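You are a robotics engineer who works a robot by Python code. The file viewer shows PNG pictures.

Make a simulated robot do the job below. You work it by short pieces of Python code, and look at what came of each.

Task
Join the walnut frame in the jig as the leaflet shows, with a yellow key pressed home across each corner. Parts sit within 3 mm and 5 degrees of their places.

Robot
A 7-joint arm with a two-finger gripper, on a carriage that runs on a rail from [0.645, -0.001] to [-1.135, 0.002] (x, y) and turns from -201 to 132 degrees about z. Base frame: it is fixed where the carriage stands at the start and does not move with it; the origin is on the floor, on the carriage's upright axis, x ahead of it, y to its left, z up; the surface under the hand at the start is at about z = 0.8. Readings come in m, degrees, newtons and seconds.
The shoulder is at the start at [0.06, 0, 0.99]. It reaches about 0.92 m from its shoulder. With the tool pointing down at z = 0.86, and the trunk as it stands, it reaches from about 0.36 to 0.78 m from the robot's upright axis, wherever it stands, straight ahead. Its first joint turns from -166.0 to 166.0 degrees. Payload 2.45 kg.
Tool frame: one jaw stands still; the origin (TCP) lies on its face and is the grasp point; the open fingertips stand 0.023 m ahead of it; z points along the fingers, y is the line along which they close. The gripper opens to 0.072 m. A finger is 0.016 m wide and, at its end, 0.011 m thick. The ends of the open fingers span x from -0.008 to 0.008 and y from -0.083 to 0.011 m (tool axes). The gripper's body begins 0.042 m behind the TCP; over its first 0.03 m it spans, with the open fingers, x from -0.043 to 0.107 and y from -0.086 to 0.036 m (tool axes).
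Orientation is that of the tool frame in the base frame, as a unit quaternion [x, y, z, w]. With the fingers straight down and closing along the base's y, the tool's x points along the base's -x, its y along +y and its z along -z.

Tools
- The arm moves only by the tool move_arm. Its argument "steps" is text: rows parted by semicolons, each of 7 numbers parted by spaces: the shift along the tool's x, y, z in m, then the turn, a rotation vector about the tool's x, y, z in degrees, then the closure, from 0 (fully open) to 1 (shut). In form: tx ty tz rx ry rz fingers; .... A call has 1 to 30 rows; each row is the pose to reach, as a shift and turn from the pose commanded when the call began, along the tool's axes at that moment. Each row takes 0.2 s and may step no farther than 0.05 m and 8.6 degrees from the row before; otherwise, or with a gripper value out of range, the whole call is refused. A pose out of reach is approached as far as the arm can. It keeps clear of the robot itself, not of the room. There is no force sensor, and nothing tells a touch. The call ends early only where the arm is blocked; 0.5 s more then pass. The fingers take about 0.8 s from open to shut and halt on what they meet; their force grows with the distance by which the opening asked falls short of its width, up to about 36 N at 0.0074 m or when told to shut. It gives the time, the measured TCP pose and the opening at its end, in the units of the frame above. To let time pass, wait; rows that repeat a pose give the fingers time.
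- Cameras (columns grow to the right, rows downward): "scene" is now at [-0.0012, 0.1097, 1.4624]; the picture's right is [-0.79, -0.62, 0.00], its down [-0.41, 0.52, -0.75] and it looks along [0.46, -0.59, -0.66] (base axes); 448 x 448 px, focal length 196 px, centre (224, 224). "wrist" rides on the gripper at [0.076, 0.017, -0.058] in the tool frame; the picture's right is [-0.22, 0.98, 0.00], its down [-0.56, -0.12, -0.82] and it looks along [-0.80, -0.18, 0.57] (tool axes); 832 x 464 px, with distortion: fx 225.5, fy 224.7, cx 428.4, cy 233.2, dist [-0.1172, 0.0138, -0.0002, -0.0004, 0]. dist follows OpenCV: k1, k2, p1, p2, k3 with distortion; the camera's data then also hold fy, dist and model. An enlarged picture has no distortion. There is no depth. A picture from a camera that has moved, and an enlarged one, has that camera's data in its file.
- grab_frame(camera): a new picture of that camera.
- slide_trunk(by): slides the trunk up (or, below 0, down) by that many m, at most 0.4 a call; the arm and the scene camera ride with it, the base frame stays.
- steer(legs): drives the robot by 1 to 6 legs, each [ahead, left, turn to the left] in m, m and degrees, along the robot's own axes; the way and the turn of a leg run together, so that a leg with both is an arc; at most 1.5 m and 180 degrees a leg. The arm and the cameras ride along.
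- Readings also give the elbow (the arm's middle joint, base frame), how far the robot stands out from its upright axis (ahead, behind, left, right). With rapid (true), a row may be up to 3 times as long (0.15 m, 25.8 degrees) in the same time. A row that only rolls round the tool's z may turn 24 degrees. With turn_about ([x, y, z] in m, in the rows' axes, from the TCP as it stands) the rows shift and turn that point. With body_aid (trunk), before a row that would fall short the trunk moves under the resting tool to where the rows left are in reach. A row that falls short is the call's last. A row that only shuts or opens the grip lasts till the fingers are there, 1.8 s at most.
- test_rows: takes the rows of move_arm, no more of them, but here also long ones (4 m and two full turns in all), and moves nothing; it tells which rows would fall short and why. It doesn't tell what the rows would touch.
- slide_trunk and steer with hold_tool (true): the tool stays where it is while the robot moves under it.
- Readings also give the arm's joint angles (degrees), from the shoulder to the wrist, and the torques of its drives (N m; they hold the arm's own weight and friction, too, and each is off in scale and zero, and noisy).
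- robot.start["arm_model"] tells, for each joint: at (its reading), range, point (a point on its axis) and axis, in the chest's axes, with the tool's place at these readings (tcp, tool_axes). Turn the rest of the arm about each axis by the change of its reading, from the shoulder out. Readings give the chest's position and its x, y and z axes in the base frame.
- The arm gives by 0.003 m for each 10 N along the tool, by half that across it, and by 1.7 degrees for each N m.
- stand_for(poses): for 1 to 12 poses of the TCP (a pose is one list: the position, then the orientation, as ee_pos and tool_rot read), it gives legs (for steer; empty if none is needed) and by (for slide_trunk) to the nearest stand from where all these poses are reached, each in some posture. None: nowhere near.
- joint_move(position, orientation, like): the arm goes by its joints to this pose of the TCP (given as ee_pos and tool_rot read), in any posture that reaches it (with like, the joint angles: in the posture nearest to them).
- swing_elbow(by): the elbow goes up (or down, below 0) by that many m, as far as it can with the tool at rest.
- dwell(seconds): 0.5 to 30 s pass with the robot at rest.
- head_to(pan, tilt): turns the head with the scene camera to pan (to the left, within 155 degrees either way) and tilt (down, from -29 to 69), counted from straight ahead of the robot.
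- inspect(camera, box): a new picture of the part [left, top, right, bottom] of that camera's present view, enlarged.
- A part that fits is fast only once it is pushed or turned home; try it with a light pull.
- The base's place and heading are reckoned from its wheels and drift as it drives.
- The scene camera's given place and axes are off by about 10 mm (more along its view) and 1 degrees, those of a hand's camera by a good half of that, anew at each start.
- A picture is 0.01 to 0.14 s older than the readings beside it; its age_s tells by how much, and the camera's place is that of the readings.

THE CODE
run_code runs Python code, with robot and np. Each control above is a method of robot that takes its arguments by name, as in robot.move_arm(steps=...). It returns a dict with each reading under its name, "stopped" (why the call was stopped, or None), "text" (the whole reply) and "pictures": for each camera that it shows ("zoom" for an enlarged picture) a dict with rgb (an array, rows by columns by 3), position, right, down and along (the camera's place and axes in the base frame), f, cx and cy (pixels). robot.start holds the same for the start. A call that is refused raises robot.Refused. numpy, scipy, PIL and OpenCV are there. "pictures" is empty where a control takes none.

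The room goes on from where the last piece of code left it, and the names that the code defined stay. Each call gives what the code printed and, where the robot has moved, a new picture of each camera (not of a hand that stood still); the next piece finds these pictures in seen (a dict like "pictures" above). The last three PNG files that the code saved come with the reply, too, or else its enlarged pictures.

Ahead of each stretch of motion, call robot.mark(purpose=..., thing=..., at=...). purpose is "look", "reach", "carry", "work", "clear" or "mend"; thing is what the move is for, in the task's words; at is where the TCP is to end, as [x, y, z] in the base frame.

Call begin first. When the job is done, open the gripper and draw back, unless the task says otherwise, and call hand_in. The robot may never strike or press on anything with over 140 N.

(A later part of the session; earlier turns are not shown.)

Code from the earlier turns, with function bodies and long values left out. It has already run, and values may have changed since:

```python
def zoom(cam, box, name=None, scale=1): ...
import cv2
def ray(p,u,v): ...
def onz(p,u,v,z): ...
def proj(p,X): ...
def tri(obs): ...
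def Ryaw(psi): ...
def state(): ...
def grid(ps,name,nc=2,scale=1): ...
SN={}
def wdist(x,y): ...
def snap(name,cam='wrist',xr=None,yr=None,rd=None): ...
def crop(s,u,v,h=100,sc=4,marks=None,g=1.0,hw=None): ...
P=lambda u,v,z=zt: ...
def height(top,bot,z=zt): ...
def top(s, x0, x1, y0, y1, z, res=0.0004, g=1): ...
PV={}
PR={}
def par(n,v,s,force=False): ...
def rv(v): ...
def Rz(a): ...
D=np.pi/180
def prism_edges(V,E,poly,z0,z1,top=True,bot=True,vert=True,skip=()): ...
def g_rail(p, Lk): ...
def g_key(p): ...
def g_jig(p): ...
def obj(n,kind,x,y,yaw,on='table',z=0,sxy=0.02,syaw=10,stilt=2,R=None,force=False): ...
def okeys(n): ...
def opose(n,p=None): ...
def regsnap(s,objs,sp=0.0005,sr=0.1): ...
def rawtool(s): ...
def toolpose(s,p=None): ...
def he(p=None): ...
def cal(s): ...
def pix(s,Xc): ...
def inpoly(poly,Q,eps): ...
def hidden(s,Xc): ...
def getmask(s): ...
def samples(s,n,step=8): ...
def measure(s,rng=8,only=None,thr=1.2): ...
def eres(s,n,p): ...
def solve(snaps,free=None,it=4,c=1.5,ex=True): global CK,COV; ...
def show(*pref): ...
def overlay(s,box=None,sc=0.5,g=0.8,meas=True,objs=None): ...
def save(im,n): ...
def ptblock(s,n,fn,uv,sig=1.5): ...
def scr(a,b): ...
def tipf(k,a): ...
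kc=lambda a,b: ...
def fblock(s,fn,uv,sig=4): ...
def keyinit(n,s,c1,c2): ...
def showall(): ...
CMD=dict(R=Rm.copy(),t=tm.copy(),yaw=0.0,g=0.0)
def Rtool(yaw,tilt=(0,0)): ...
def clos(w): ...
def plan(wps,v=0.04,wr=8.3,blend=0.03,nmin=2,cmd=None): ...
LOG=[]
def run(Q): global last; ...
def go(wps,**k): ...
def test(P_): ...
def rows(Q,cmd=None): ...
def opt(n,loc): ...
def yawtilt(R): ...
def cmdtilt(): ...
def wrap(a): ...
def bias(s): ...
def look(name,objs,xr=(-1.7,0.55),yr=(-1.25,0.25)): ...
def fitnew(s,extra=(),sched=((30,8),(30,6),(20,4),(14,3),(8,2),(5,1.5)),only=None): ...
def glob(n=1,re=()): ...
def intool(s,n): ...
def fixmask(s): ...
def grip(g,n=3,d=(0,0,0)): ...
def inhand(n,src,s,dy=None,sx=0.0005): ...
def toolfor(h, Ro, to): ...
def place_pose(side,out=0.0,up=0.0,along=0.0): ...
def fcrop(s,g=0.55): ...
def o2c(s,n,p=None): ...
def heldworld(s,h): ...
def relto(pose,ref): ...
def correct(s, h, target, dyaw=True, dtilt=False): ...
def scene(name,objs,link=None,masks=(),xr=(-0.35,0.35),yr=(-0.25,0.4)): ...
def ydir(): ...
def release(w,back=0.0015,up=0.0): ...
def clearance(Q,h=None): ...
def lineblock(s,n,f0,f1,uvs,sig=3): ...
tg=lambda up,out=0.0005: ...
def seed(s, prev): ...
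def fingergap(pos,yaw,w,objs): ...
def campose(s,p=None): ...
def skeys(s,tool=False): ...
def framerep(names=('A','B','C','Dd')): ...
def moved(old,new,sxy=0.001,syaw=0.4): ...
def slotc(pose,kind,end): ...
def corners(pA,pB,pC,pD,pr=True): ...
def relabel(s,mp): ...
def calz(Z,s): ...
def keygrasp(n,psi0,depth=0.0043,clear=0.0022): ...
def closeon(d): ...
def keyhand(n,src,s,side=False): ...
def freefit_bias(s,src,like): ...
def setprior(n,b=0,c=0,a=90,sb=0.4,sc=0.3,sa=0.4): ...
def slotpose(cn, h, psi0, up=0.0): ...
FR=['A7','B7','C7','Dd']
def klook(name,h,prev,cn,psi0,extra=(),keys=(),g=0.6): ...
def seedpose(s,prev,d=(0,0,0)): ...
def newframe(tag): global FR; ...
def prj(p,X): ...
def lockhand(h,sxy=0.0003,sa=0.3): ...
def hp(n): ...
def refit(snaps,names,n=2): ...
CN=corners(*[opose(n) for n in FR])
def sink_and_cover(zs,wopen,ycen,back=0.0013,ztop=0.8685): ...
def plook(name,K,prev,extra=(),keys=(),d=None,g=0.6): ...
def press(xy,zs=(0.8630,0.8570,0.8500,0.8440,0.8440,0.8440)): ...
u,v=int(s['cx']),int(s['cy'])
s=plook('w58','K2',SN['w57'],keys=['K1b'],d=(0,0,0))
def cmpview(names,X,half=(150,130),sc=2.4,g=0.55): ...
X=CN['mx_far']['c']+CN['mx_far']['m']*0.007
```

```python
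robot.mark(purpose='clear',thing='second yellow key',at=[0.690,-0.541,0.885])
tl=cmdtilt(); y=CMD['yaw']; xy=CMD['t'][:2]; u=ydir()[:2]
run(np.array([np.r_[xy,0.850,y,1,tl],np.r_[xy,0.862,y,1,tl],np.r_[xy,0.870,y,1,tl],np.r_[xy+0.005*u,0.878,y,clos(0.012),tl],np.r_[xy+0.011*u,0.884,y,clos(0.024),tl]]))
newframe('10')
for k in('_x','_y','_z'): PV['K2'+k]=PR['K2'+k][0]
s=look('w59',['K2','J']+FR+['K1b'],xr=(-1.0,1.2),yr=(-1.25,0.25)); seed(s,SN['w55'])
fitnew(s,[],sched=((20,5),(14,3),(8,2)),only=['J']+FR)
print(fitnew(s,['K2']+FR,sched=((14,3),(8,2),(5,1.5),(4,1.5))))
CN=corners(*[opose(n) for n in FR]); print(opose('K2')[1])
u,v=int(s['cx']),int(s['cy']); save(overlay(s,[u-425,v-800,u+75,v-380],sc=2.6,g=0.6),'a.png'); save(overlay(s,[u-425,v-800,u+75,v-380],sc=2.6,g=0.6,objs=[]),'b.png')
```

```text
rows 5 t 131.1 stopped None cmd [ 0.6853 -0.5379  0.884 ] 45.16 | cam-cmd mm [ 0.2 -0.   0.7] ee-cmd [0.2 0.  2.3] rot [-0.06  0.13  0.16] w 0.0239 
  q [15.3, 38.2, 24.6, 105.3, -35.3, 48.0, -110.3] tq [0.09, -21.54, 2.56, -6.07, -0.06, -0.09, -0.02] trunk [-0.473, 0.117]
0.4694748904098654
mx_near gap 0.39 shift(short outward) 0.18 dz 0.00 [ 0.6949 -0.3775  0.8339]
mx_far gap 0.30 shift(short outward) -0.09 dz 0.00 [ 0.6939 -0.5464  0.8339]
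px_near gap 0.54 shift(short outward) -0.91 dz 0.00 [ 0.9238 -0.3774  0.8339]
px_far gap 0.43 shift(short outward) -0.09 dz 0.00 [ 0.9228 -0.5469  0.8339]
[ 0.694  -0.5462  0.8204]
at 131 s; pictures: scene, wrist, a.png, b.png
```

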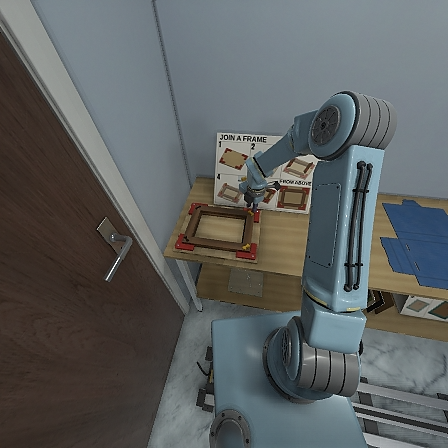

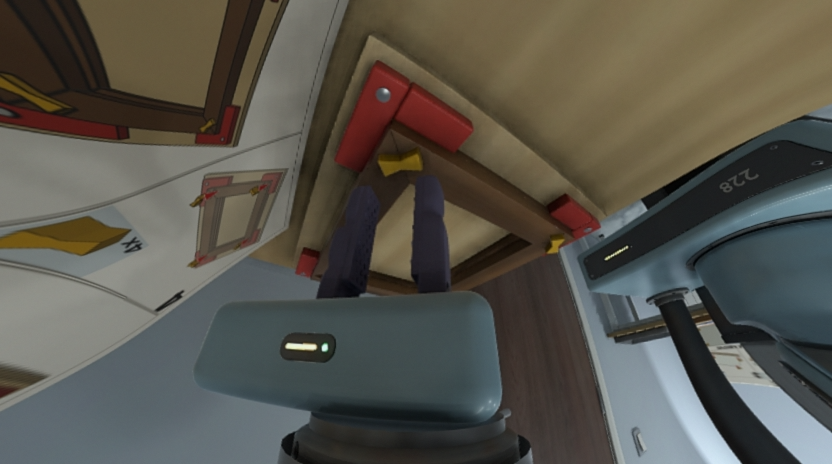

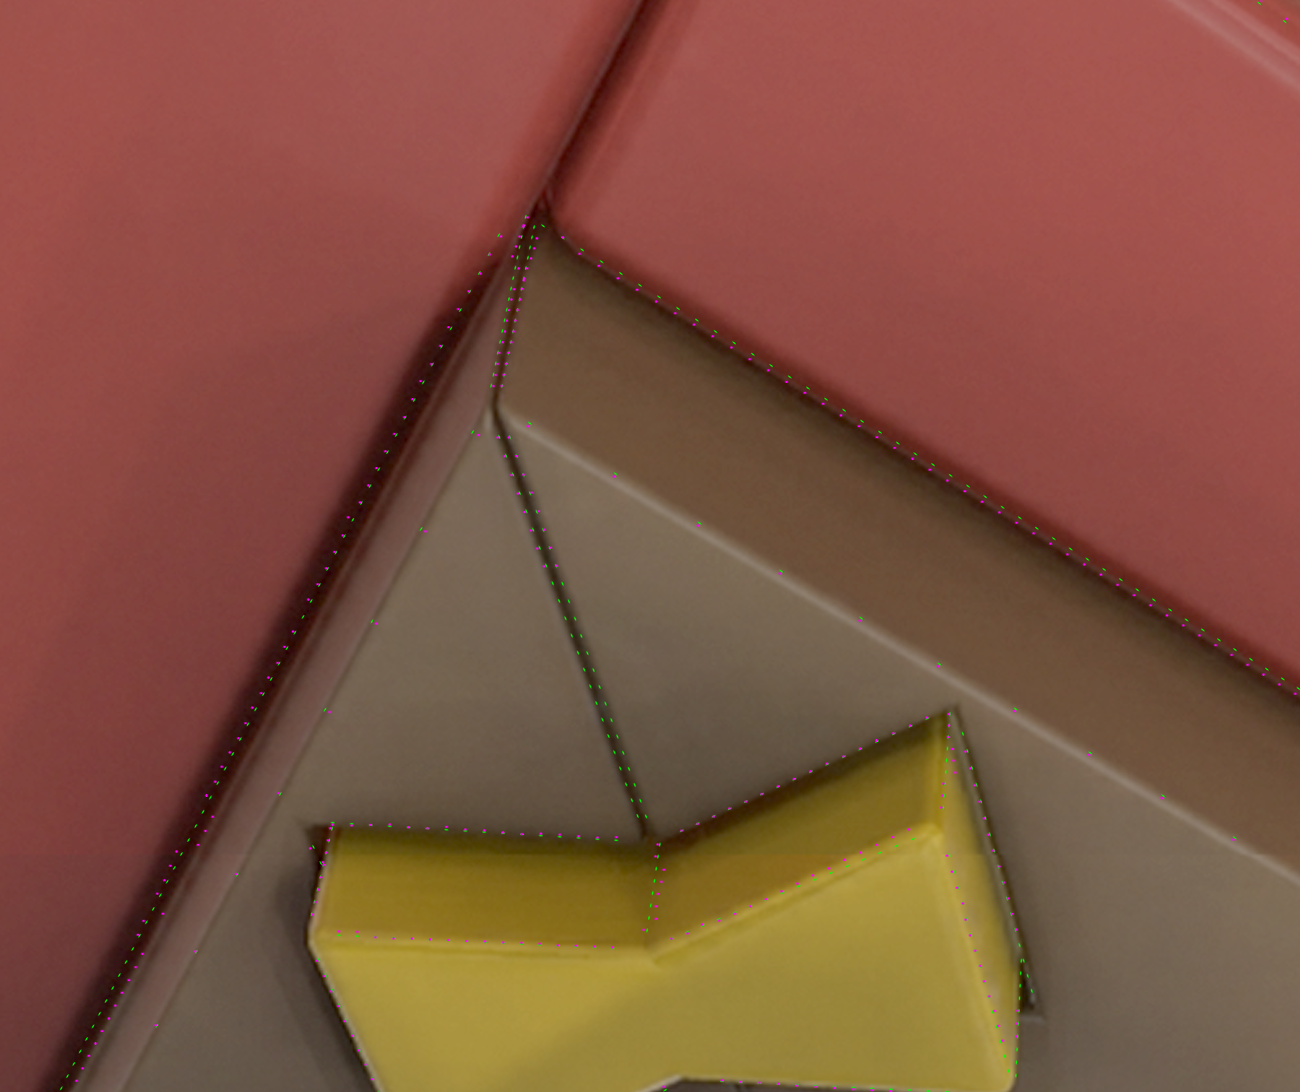

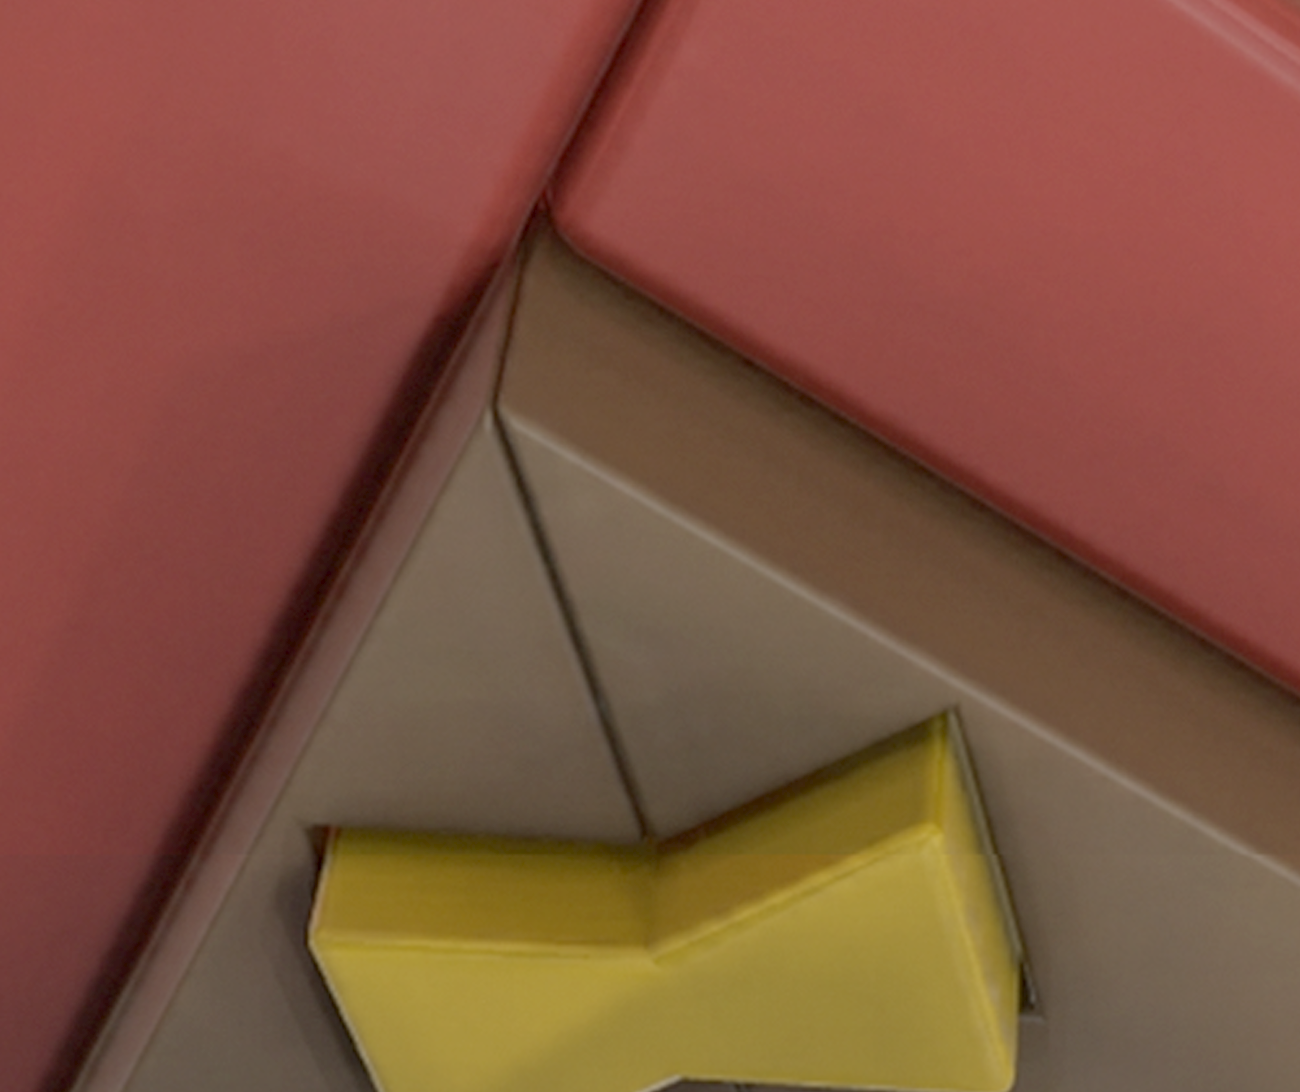

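```python
def keyrel(K,L,end):
    pl=opose(L); c=slotc(pl,'L',end); Rk,tk=opose(K)
    # axes: outward along the mitre, into the long rail
    m=pl[0]@np.array([end,1,0])/2**.5; k=pl[0]@np.array([-end,1,0])/2**.5
    top=tk+Rk@[0,0,PV['kh']]; d=top-c
    a=np.degrees(np.arctan2(np.cross(k,Rk[:,0])[2],k@Rk[:,0])); a=(a+90)%180-90
    print(K,'top vs',L,'slot: outward %.2f into-rail %.2f up %.2f yaw %.2f'%(d@m*1e3,d@k*1e3,d[2]*1e3,a),'tilt',np.round(Rk[:2,2]/D,2))
keyrel('K2',FR[1],1)
for nm in ('w42','w43','w44','w45','w46','w47','w48'): print(nm,SN[nm]['objs'],np.round(SN[nm]['cmd']['t'],4),SN[nm]['rd']['grip_width'])
keyrel('K1','A8',-1); keyrel('K1b','A9',-1)
X=opose('K1')[1]*[1,1,0]+[0,0,0.834]+CN['mx_near']['m']*0.007
save(cmpview(['w43','w44'],X,half=(190,200),sc=2),'a.png'); save(cmpview(['w45','w46'],X,half=(190,200),sc=2),'b.png')
```

```text
K2 top vs B10 slot: outward -0.07 into-rail -0.19 up 5.89 yaw -0.37 tilt [-0.6  -0.69]
w42 ['hk4', 'J'] [ 0.7031 -0.3677  0.8426] 0.0237
w43 ['hk4', 'J'] [ 0.7031 -0.3677  0.8593] 0.0237
w44 ['K1', 'J', 'A8', 'B8', 'C8', 'D8'] [ 0.6942 -0.3761  0.8658] 0.0001
w45 ['J'] [ 0.6939 -0.3753  0.8502] 0.0001
w46 ['K1', 'J', 'A8', 'B8', 'C8', 'D8'] [ 0.7037 -0.3665  0.858 ] 0.0302
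w47 ['J'] [ 0.7032 -0.367   0.8605] 0.0235
w48 ['J'] [ 0.7024 -0.3677  0.8608] 0.0235
K1 top vs A8 slot: outward 0.09 into-rail -0.19 up 5.74 yaw 0.28 tilt [-0.7  0.5]
K1b top vs A9 slot: outward -0.04 into-rail -0.16 up 5.98 yaw 0.03 tilt [-0.73  0.39]
at 131 s; pictures: a.png, b.png
```

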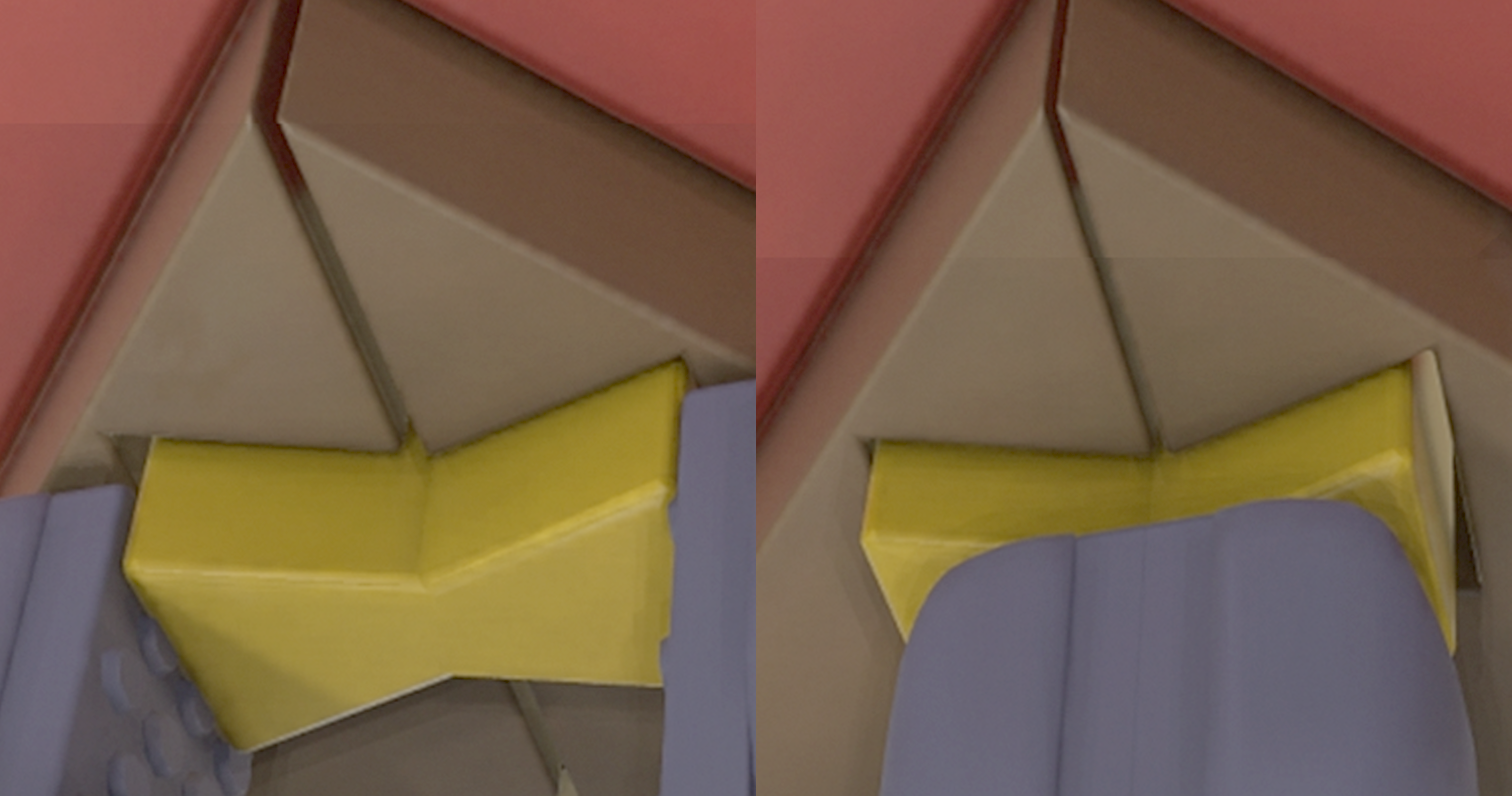

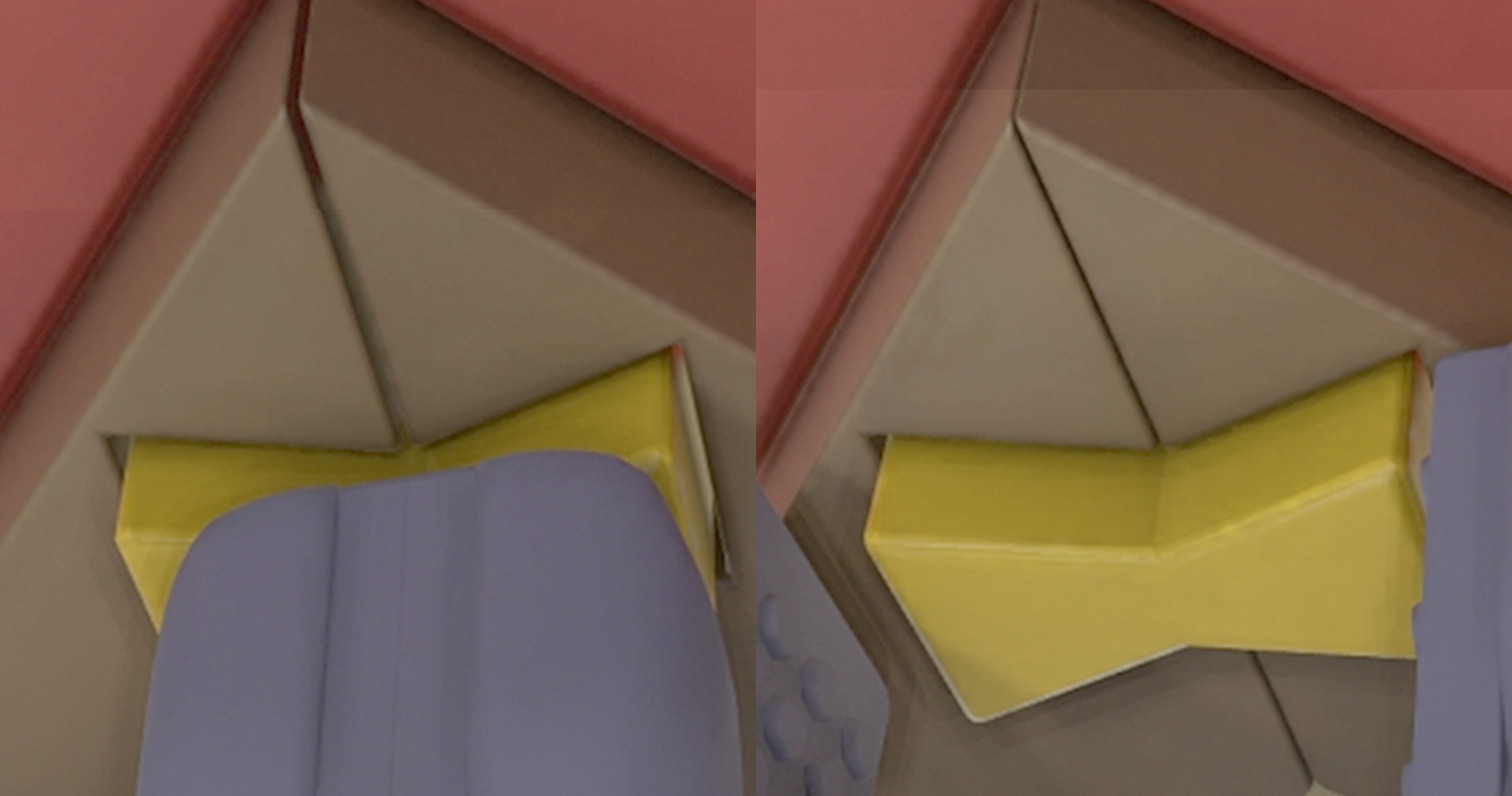

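```python
def backp(s,uv,z):
    R,t=o2c(s,'J'); Rj,tj=opose('J'); Rc=R@Rj.T; tc=t-Rc@tj
    o=-Rc.T@tc; d=Rc.T@np.array([(uv[0]-s['cx'])/s['f'],(uv[1]-s['cy'])/s['f'],1])
    return o+d*(z-o[2])/d[2]
s=SN['w49']; print(backp(s,(320/0.4,708/0.4),0.80),backp(s,(5/0.4,623/0.4),0.80),backp(s,(320/0.4,708/0.4),0.803))
def sidegrasp(n,psi0,depth=0.0052,clear=0.0025):
    a=PV[n+'_a']/D; psi=psi0+((a-psi0+90)%180-90); R=Rtool(psi)
    return opt(n,(0,0,PV['kh']-depth+0.023))+R[:,1]*(0.0051+clear),psi
BODY=np.array([(x,y,z) for x in(-.028,.028) for y in np.linspace(-.086,.036,7) for z in(-.042,-.08)]+[(.045*np.cos(a),.045*np.sin(a),z) for a in np.arange(0,6.28,.4) for z in(-.06,-.11)]+[(.07*np.cos(a),.07*np.sin(a),z) for a in np.arange(0,6.28,.4) for z in(-.15,-.2)]+[(x,y,z) for x in(.06,.107) for y in(-.005,.04) for z in(-.042,-.09)]+[(x,y,.023) for x in(-.008,.008) for y in(-.045,.011)])
def clr(Q):
    Q=np.array(Q); Qi=np.stack([np.interp(np.arange(0,len(Q)-.99,.25),np.arange(len(Q)),Q[:,i]) for i in range(7)],1)
    W_=np.concatenate([BODY@Rtool(q[3],q[5:7]).T+q[:3] for q in Qi])
    d=(W_[:,1]+0.604+0.58*(W_[:,2]-0.805))*0.865; e=np.maximum(0.447-W_[:,0],W_[:,0]-0.86)
    dist=np.where((d>0)&(e>0),np.hypot(d,e),np.maximum(d,e))
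    return 'leaflet %.4f xmax %.3f ymin %.3f'%(dist.min(),W_[:,0].max(),W_[:,1].min())
p3,ps3=sidegrasp('k3',5); hov=p3+[0,0,0.022]; print(p3,ps3)
g=clos(0.021)
Q=plan([(CMD['t']+[-0.04,0.003,0.014],42,g),((0.43,-0.545,0.895),10,g),((0.392,-0.585,0.882),ps3,g),(hov,ps3,g)],v=0.042,blend=0.025)
print(np.round(Q[:,:4],4),clr(Q),clr([Q[-1],Q[-1]-[0,0,0.022,0,0,0,0]]))
print(robot.test_rows(steps=rows(Q))['text'])
```

```text
[ 0.4522 -0.6101  0.8   ] [ 0.4489 -0.7135  0.8   ] [ 0.446  -0.6098  0.803 ]
[ 0.3975 -0.6293  0.8371] 4.008806837475305
[[ 0.6704 -0.5368  0.8892 43.9786]
 [ 0.6359 -0.5355  0.8973 40.499 ]
 [ 0.5964 -0.5372  0.8973 34.739 ]
 [ 0.557  -0.5391  0.8968 28.8707]
 [ 0.5175 -0.5409  0.8962 23.0024]
 [ 0.478  -0.5428  0.8957 17.1341]
 [ 0.4387 -0.5459  0.8947 11.2752]
 [ 0.4079 -0.5685  0.8874  6.5089]
 [ 0.3943 -0.6013  0.8735  4.0503]
 [ 0.3966 -0.6223  0.8627  4.0089]
 [ 0.3975 -0.6293  0.8591  4.0088]] leaflet 0.0107 xmax 0.750 ymin -0.717 leaflet 0.0124 xmax 0.467 ymin -0.717
every row is in reach
at 131 s; pictures: scene, wrist
```

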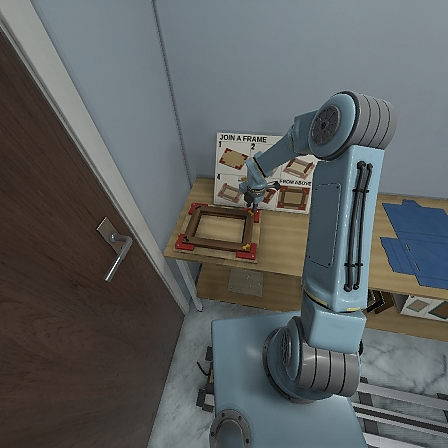

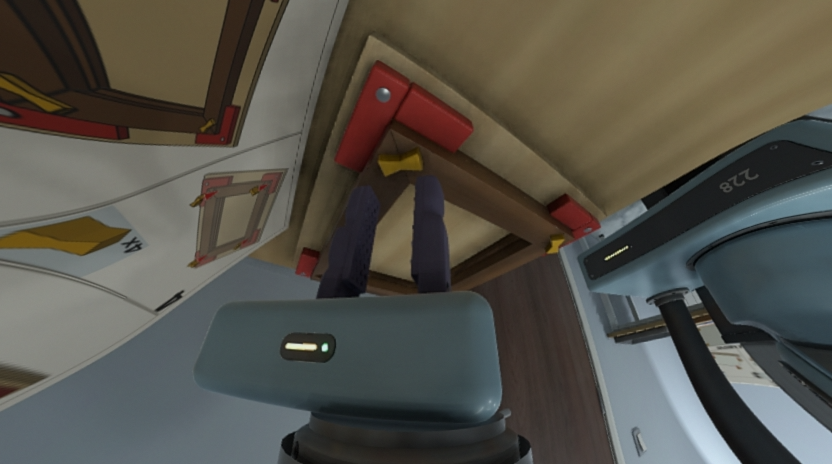

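```python
Q=plan([(CMD['t']+[-0.04,0.006,0.014],42,g),((0.425,-0.533,0.897),10,g),((0.386,-0.58,0.884),ps3,g),(hov,ps3,g)],v=0.042,blend=0.025)
print(clr(Q))
robot.mark(purpose='reach',thing='third yellow key',at=list(map(float,p3)))
run(Q)
s=look('w60',['k1','k3','J']+FR+['K1b','K2'],xr=(-1.2,1.2))
print(fitnew(s),bias(s))
for k,sg in (('_x',0.001),('_y',0.001),('_a',1.5*D)): PR['k3'+k]=(PV['k3'+k],sg)
print(fitnew(s,['k3'],sched=((8,2),(5,1.5))),bias(s))
for n in ('k1','k3'): print(n,np.round([PV[n+'_x'],PV[n+'_y'],PV[n+'_a']/D],4),intool(s,n))
u,v=int(s['cx']),int(s['cy']); save(overlay(s,[u-425,v-800,u+175,v-280],sc=2,g=0.7),'a.png')
```

```text
leaflet 0.0156 xmax 0.750 ymin -0.717
rows 11 t 133.7 stopped None cmd [ 0.3975 -0.6293  0.8591] 4.01 | cam-cmd mm [ 0.4  0.6 -1.9] ee-cmd [ 0.7 -0.6 -2.4] rot [ 0.04 -0.12  0.24] w 0.0205 
  q [37.6, 48.4, 14.4, 85.9, -29.0, 55.5, -111.6] tq [0.27, -27.26, 1.9, -6.3, 0.05, -0.2, 0.01] trunk [-0.473, 0.117]
0.6662948935564352 (array([ 0.0003, -0.0013, -0.0016]), np.float64(0.22200106481855642), array([ 0.1477, -0.1252]))
0.6198124145767845 (array([ 0.0001, -0.001 , -0.0014]), np.float64(0.3270747013055484), array([ 0.1439, -0.1224]))
k1 [  0.3337  -0.6983 -61.9084] (array([-0.069 , -0.0631, -0.0575]), array([ -0.1957,   0.0402, -66.2442]))
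k3 [ 0.3979 -0.6366  4.2391] (array([-0.0003, -0.0064, -0.0578]), array([-0.1343,  0.1328, -0.0968]))
at 134 s; pictures: scene, wrist, a.png
```

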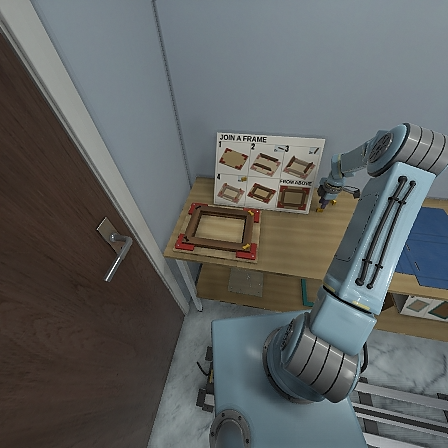

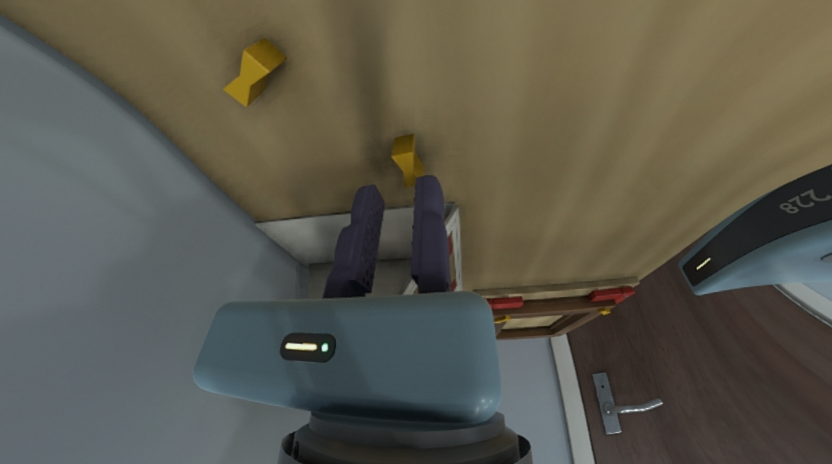

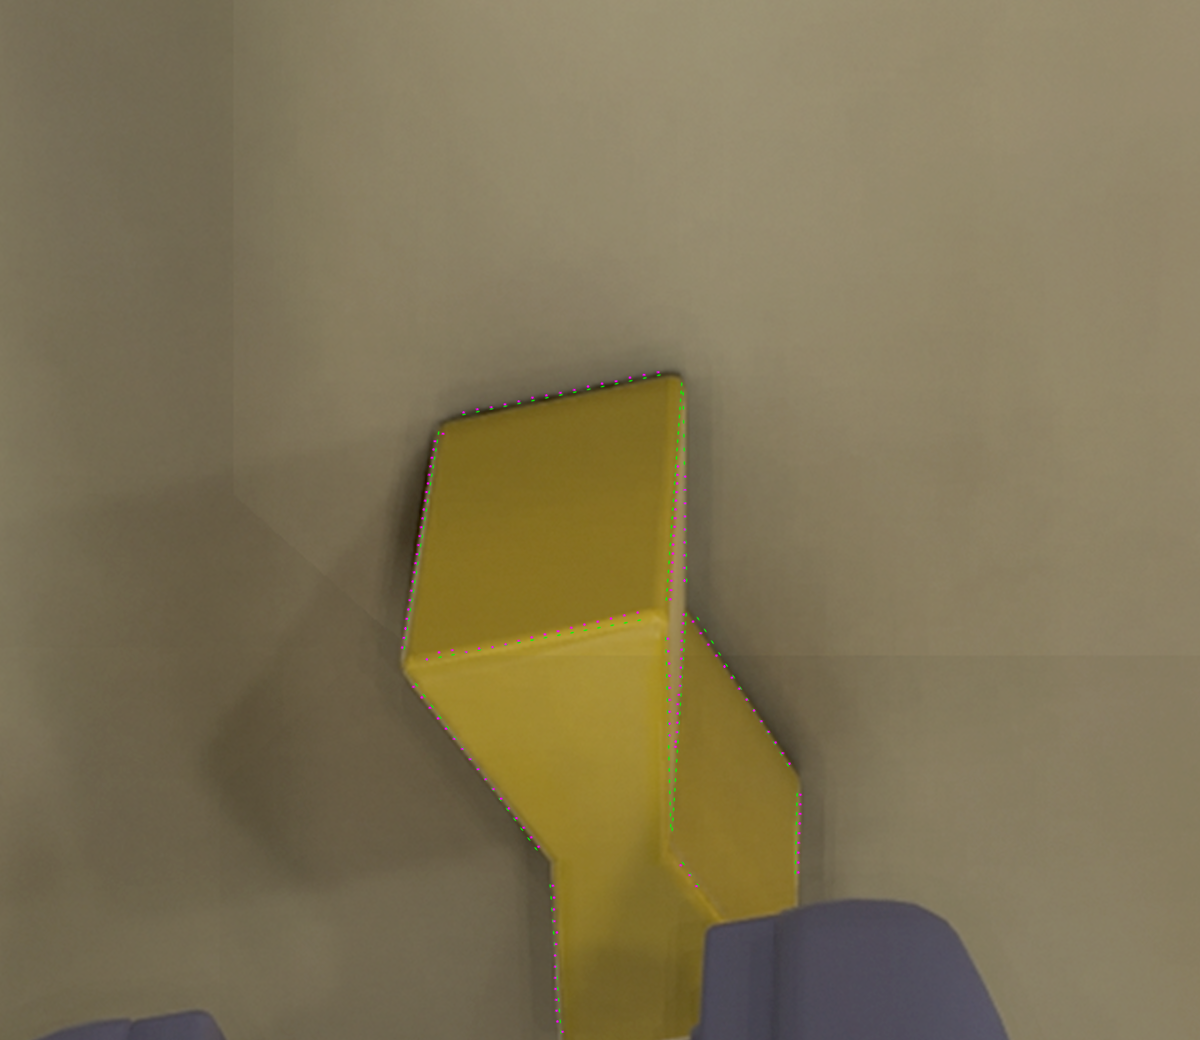

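```python
p3,ps3=sidegrasp('k3',5,depth=0.0065,clear=0.0022); b=bias(SN['w60'])
tgt=p3-np.r_[b[0][:2]*0.3,0]
go([(np.r_[tgt[:2],tgt[2]+0.012],ps3-0.15,g),(tgt,ps3-0.15,g)],v=0.012,blend=0.005)
s=look('w61',['k1','k3','J']+FR+['K1b','K2'],xr=(-1.2,1.2)); seed(s,SN['w60'])
print(fitnew(s,sched=((30,6),(20,5),(14,3),(8,2),(5,1.5))),bias(s))
print(intool(s,'k3'))
u,v=int(s['cx']),int(s['cy']); save(overlay(s,[u-425,v-650,u+175,v-130],sc=2,g=0.7),'a.png')
```

```text
rows 4 t 134.8 stopped None cmd [ 0.3973 -0.629   0.8358] 4.09 | cam-cmd mm [-0.1 -0.6  0.5] ee-cmd [ 1.  -0.3  0.4] rot [ 0.09 -0.12  0.2 ] w 0.0205 
  q [37.4, 50.3, 14.1, 86.4, -28.9, 52.7, -110.3] tq [0.1, -26.23, 1.83, -6.23, 0.03, -0.21, 0.01] trunk [-0.473, 0.117]
0.6554100321619796 (array([ 0.0003, -0.0013,  0.0005]), np.float64(0.25951680698341306), array([ 0.1951, -0.1439]))
(array([-0.0003, -0.0064, -0.0363]), array([-0.1838,  0.1581, -0.1095]))
at 135 s; pictures: scene, wrist, a.png
```

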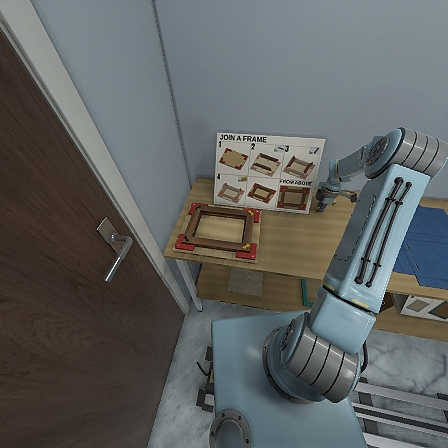

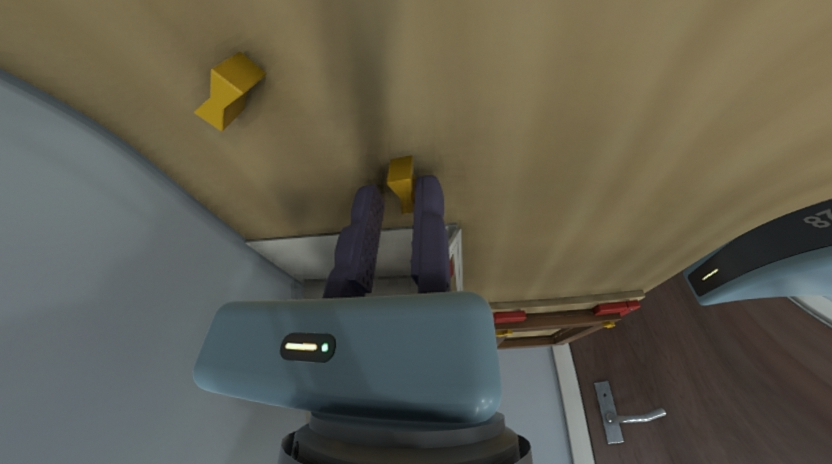

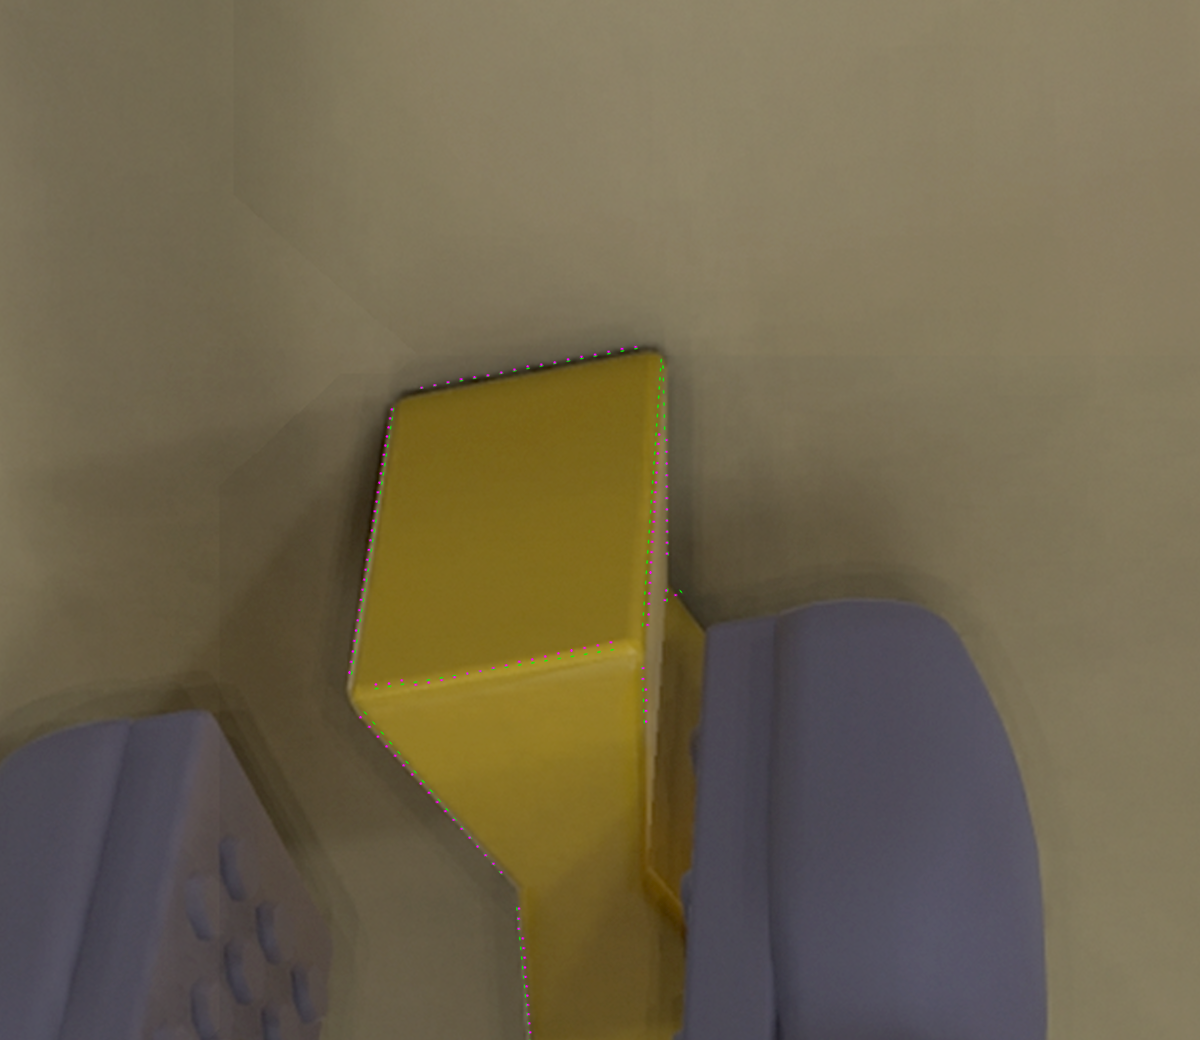

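```python
d=-ydir()*0.0008; d[2]=0
tl=cmdtilt(); t=CMD['t']+d; y=CMD['yaw']
run(np.array([np.r_[t,y,clos(0.014),tl],np.r_[t,y,1,tl],np.r_[t,y,1,tl]]))
keyhand('hk3','k3',SN['w61'],side=True); PV['hk3_y']=-0.0046; PR['hk3_y']=(-0.0046,0.001); PV['hk3_z']+=0.0008
s=look('w62',['hk3','k1','J']+FR+['K1b','K2'],xr=(-1.2,1.2)); seed(s,SN['w61'])
setprior('hk3',0.,0,0,sb=1.5,sc=0.7,sa=1.5)
print(fitnew(s,['hk3'],sched=((30,6),(20,5),(14,3),(8,2),(5,1.5))),bias(s))
hp('hk3'); print(heldworld(s,'hk3')[1])
u,v=int(s['cx']),int(s['cy']); save(overlay(s,[u-425,v-650,u+175,v-130],sc=2,g=0.7),'a.png')
```

```text
rows 3 t 136.2 stopped None cmd [ 0.3974 -0.6298  0.8358] 4.09 | cam-cmd mm [0.5 0.  0.4] ee-cmd [ 0.3 -0.6 -1.3] rot [-0.02 -0.2   0.31] w 0.0091 
  q [37.5, 50.4, 14.1, 86.3, -28.9, 52.8, -110.4] tq [0.33, -26.78, 2.04, -6.29, 0.02, -0.13, 0.0] trunk [-0.473, 0.117]
0.6068902822518711 (array([-0.0009, -0.0003,  0.0001]), np.float64(0.3405060675684979), array([ 0.0178, -0.1688]))
hk3 [1.29, -4.71, -36.28] [-0.68, -0.32, -0.66]
[ 0.3983 -0.6347  0.7997]
at 136 s; pictures: scene, wrist, a.png
```

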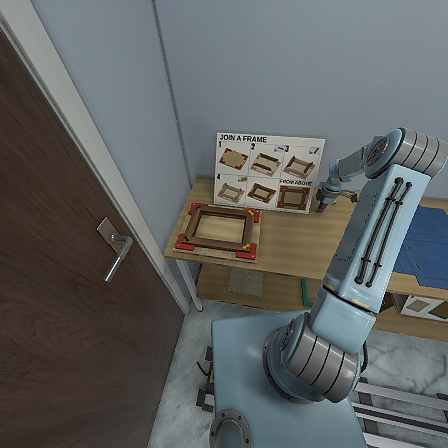

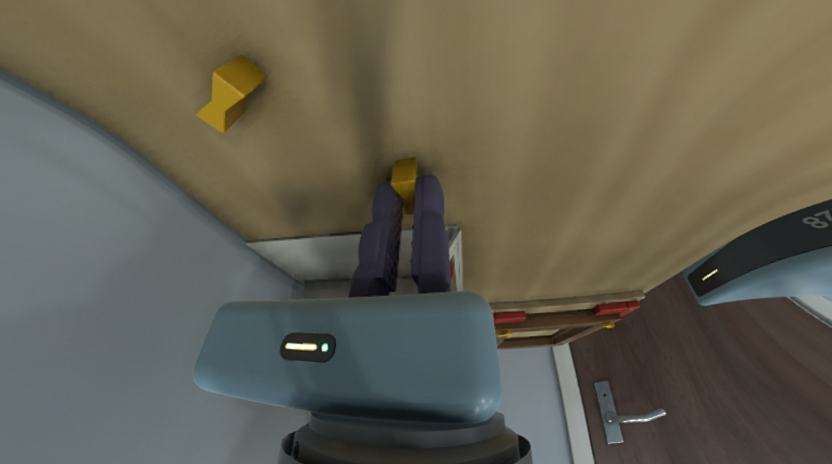

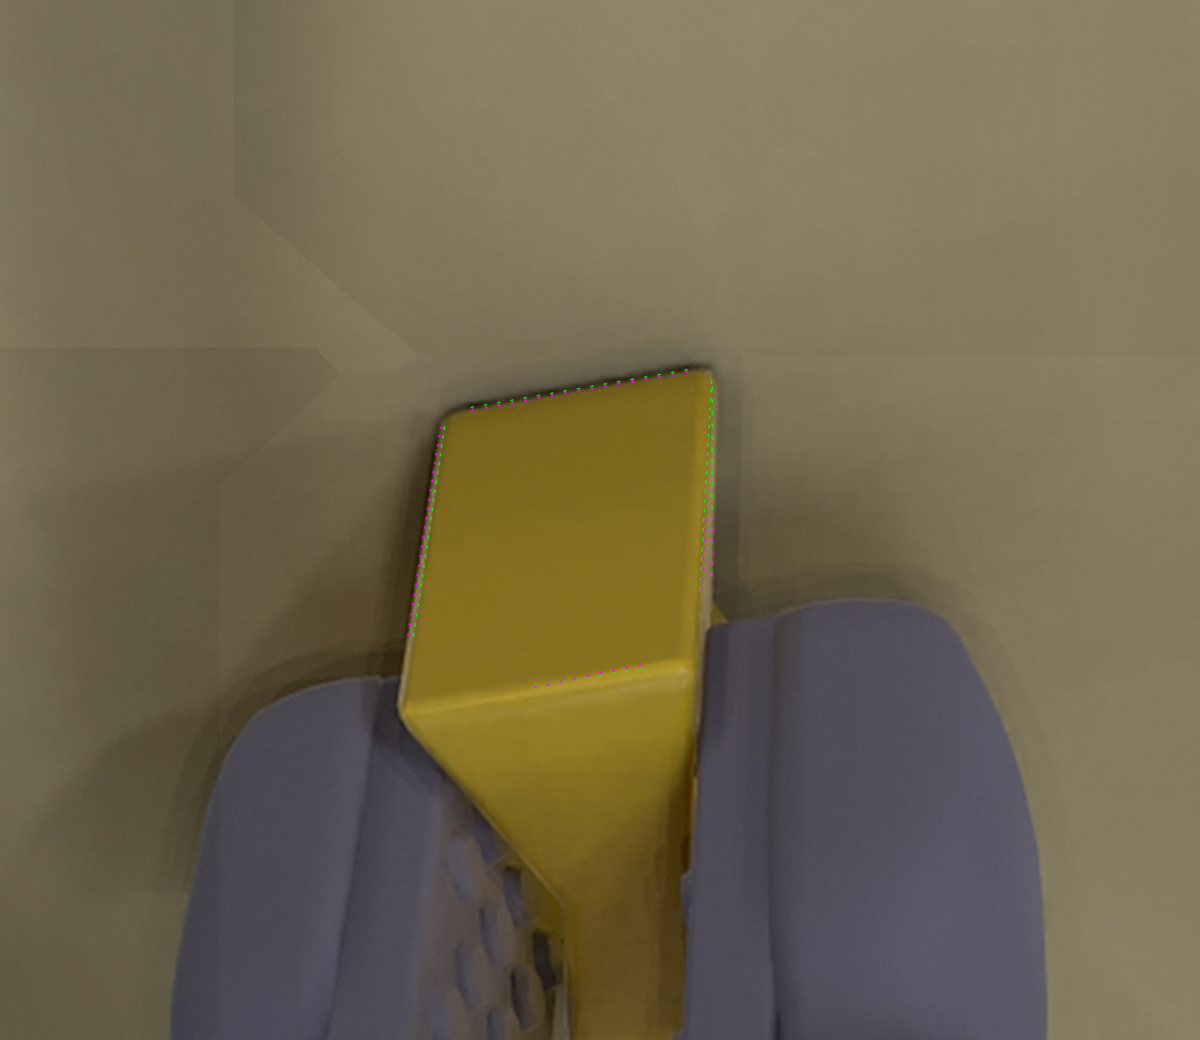

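```python
def sidemask(s,h):
    s.pop('mask',None); m=getmask(s).copy(); R,t=o2c(s,h); kl,kw,km,kh=[PV[k] for k in('kl','kw','km','kh')]
    near=np.array([(-kl/2,sg*kw/2,z) for sg in(-1,1) for z in(0,kh)]+[(-.009,sg*.0053,kh) for sg in(-1,1)])
    left=np.array([(-kl/2,-kw/2,kh),(0,-km/2,kh),(0,0,kh),(-kl/2,0,kh)]); left2=np.array([(0,-km/2,kh),(0.005,-0.0043,kh),(0.005,-0.002,kh),(0,-0.001,kh)])
    k=np.zeros_like(m)
    for X in(near,left,left2): cv2.fillConvexPoly(k,cv2.convexHull(pix(s,X@R.T+t).astype(np.int32)),1)
    k=cv2.dilate(k,np.ones((7,7),np.uint8)); m[k>0]=0; s['mask']=m
s=SN['w62']; sidemask(s,'hk3')
print(fitnew(s,['hk3'],sched=((8,2),(5,1.5),(4,1.5)))); hp('hk3'); print(heldworld(s,'hk3')[1])
u,v=int(s['cx']),int(s['cy']); save(overlay(s,[u-325,v-520,u+75,v-130],sc=2.8,g=0.7),'a.png')
sc=scene('s21',['J']+FR+['K1b','K2'])
print(fitnew(sc,[],sched=((8,2),(5,1.5))))
print(refit([SN['w59'],sc],FR+['K2','K1b']))
framerep(FR); CN=corners(*[opose(n) for n in FR]); keyrel('K2',FR[1],1); keyrel('K1b',FR[0],-1)
uv=pix(sc,o2c(sc,'J')[1][None])[0]
save(overlay(sc,[uv[0]-300,uv[1]-220,uv[0]+300,uv[1]+220],sc=2,g=0.7,objs=[]),'b.png')
```

```text
0.4282522167828526
hk3 [0.99, -4.56, -35.79] [-0.22, -0.0, -0.76]
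[ 0.398  -0.6345  0.8003]
0.30875062356208305
0.41858155596762325
A10 near [0.42 0.17 0.  ] [0.   0.   0.18]
B10 far [0.39 0.68 0.  ] [ 0.    0.   -0.02]
C10 mx [-0.35  0.3   0.  ] [ 0.    0.   -0.17]
D10 px [ 0.4  -0.05  0.  ] [ 0.    0.   -0.09]
mx_near gap 0.51 shift(short outward) 0.23 dz 0.00 [ 0.695  -0.3774  0.8339]
mx_far gap 0.30 shift(short outward) -0.06 dz 0.00 [ 0.694  -0.5464  0.8339]
px_near gap 0.37 shift(short outward) -0.91 dz 0.00 [ 0.9238 -0.3775  0.8339]
px_far gap 0.39 shift(short outward) -0.10 dz 0.00 [ 0.9229 -0.5469  0.8339]
K2 top vs B10 slot: outward 0.06 into-rail -0.25 up 6.00 yaw -0.42 tilt [-0.68 -0.57]
K1b top vs A10 slot: outward 0.08 into-rail -0.24 up 5.95 yaw 0.15 tilt [-0.91  0.21]
at 136 s; pictures: a.png, b.png
```

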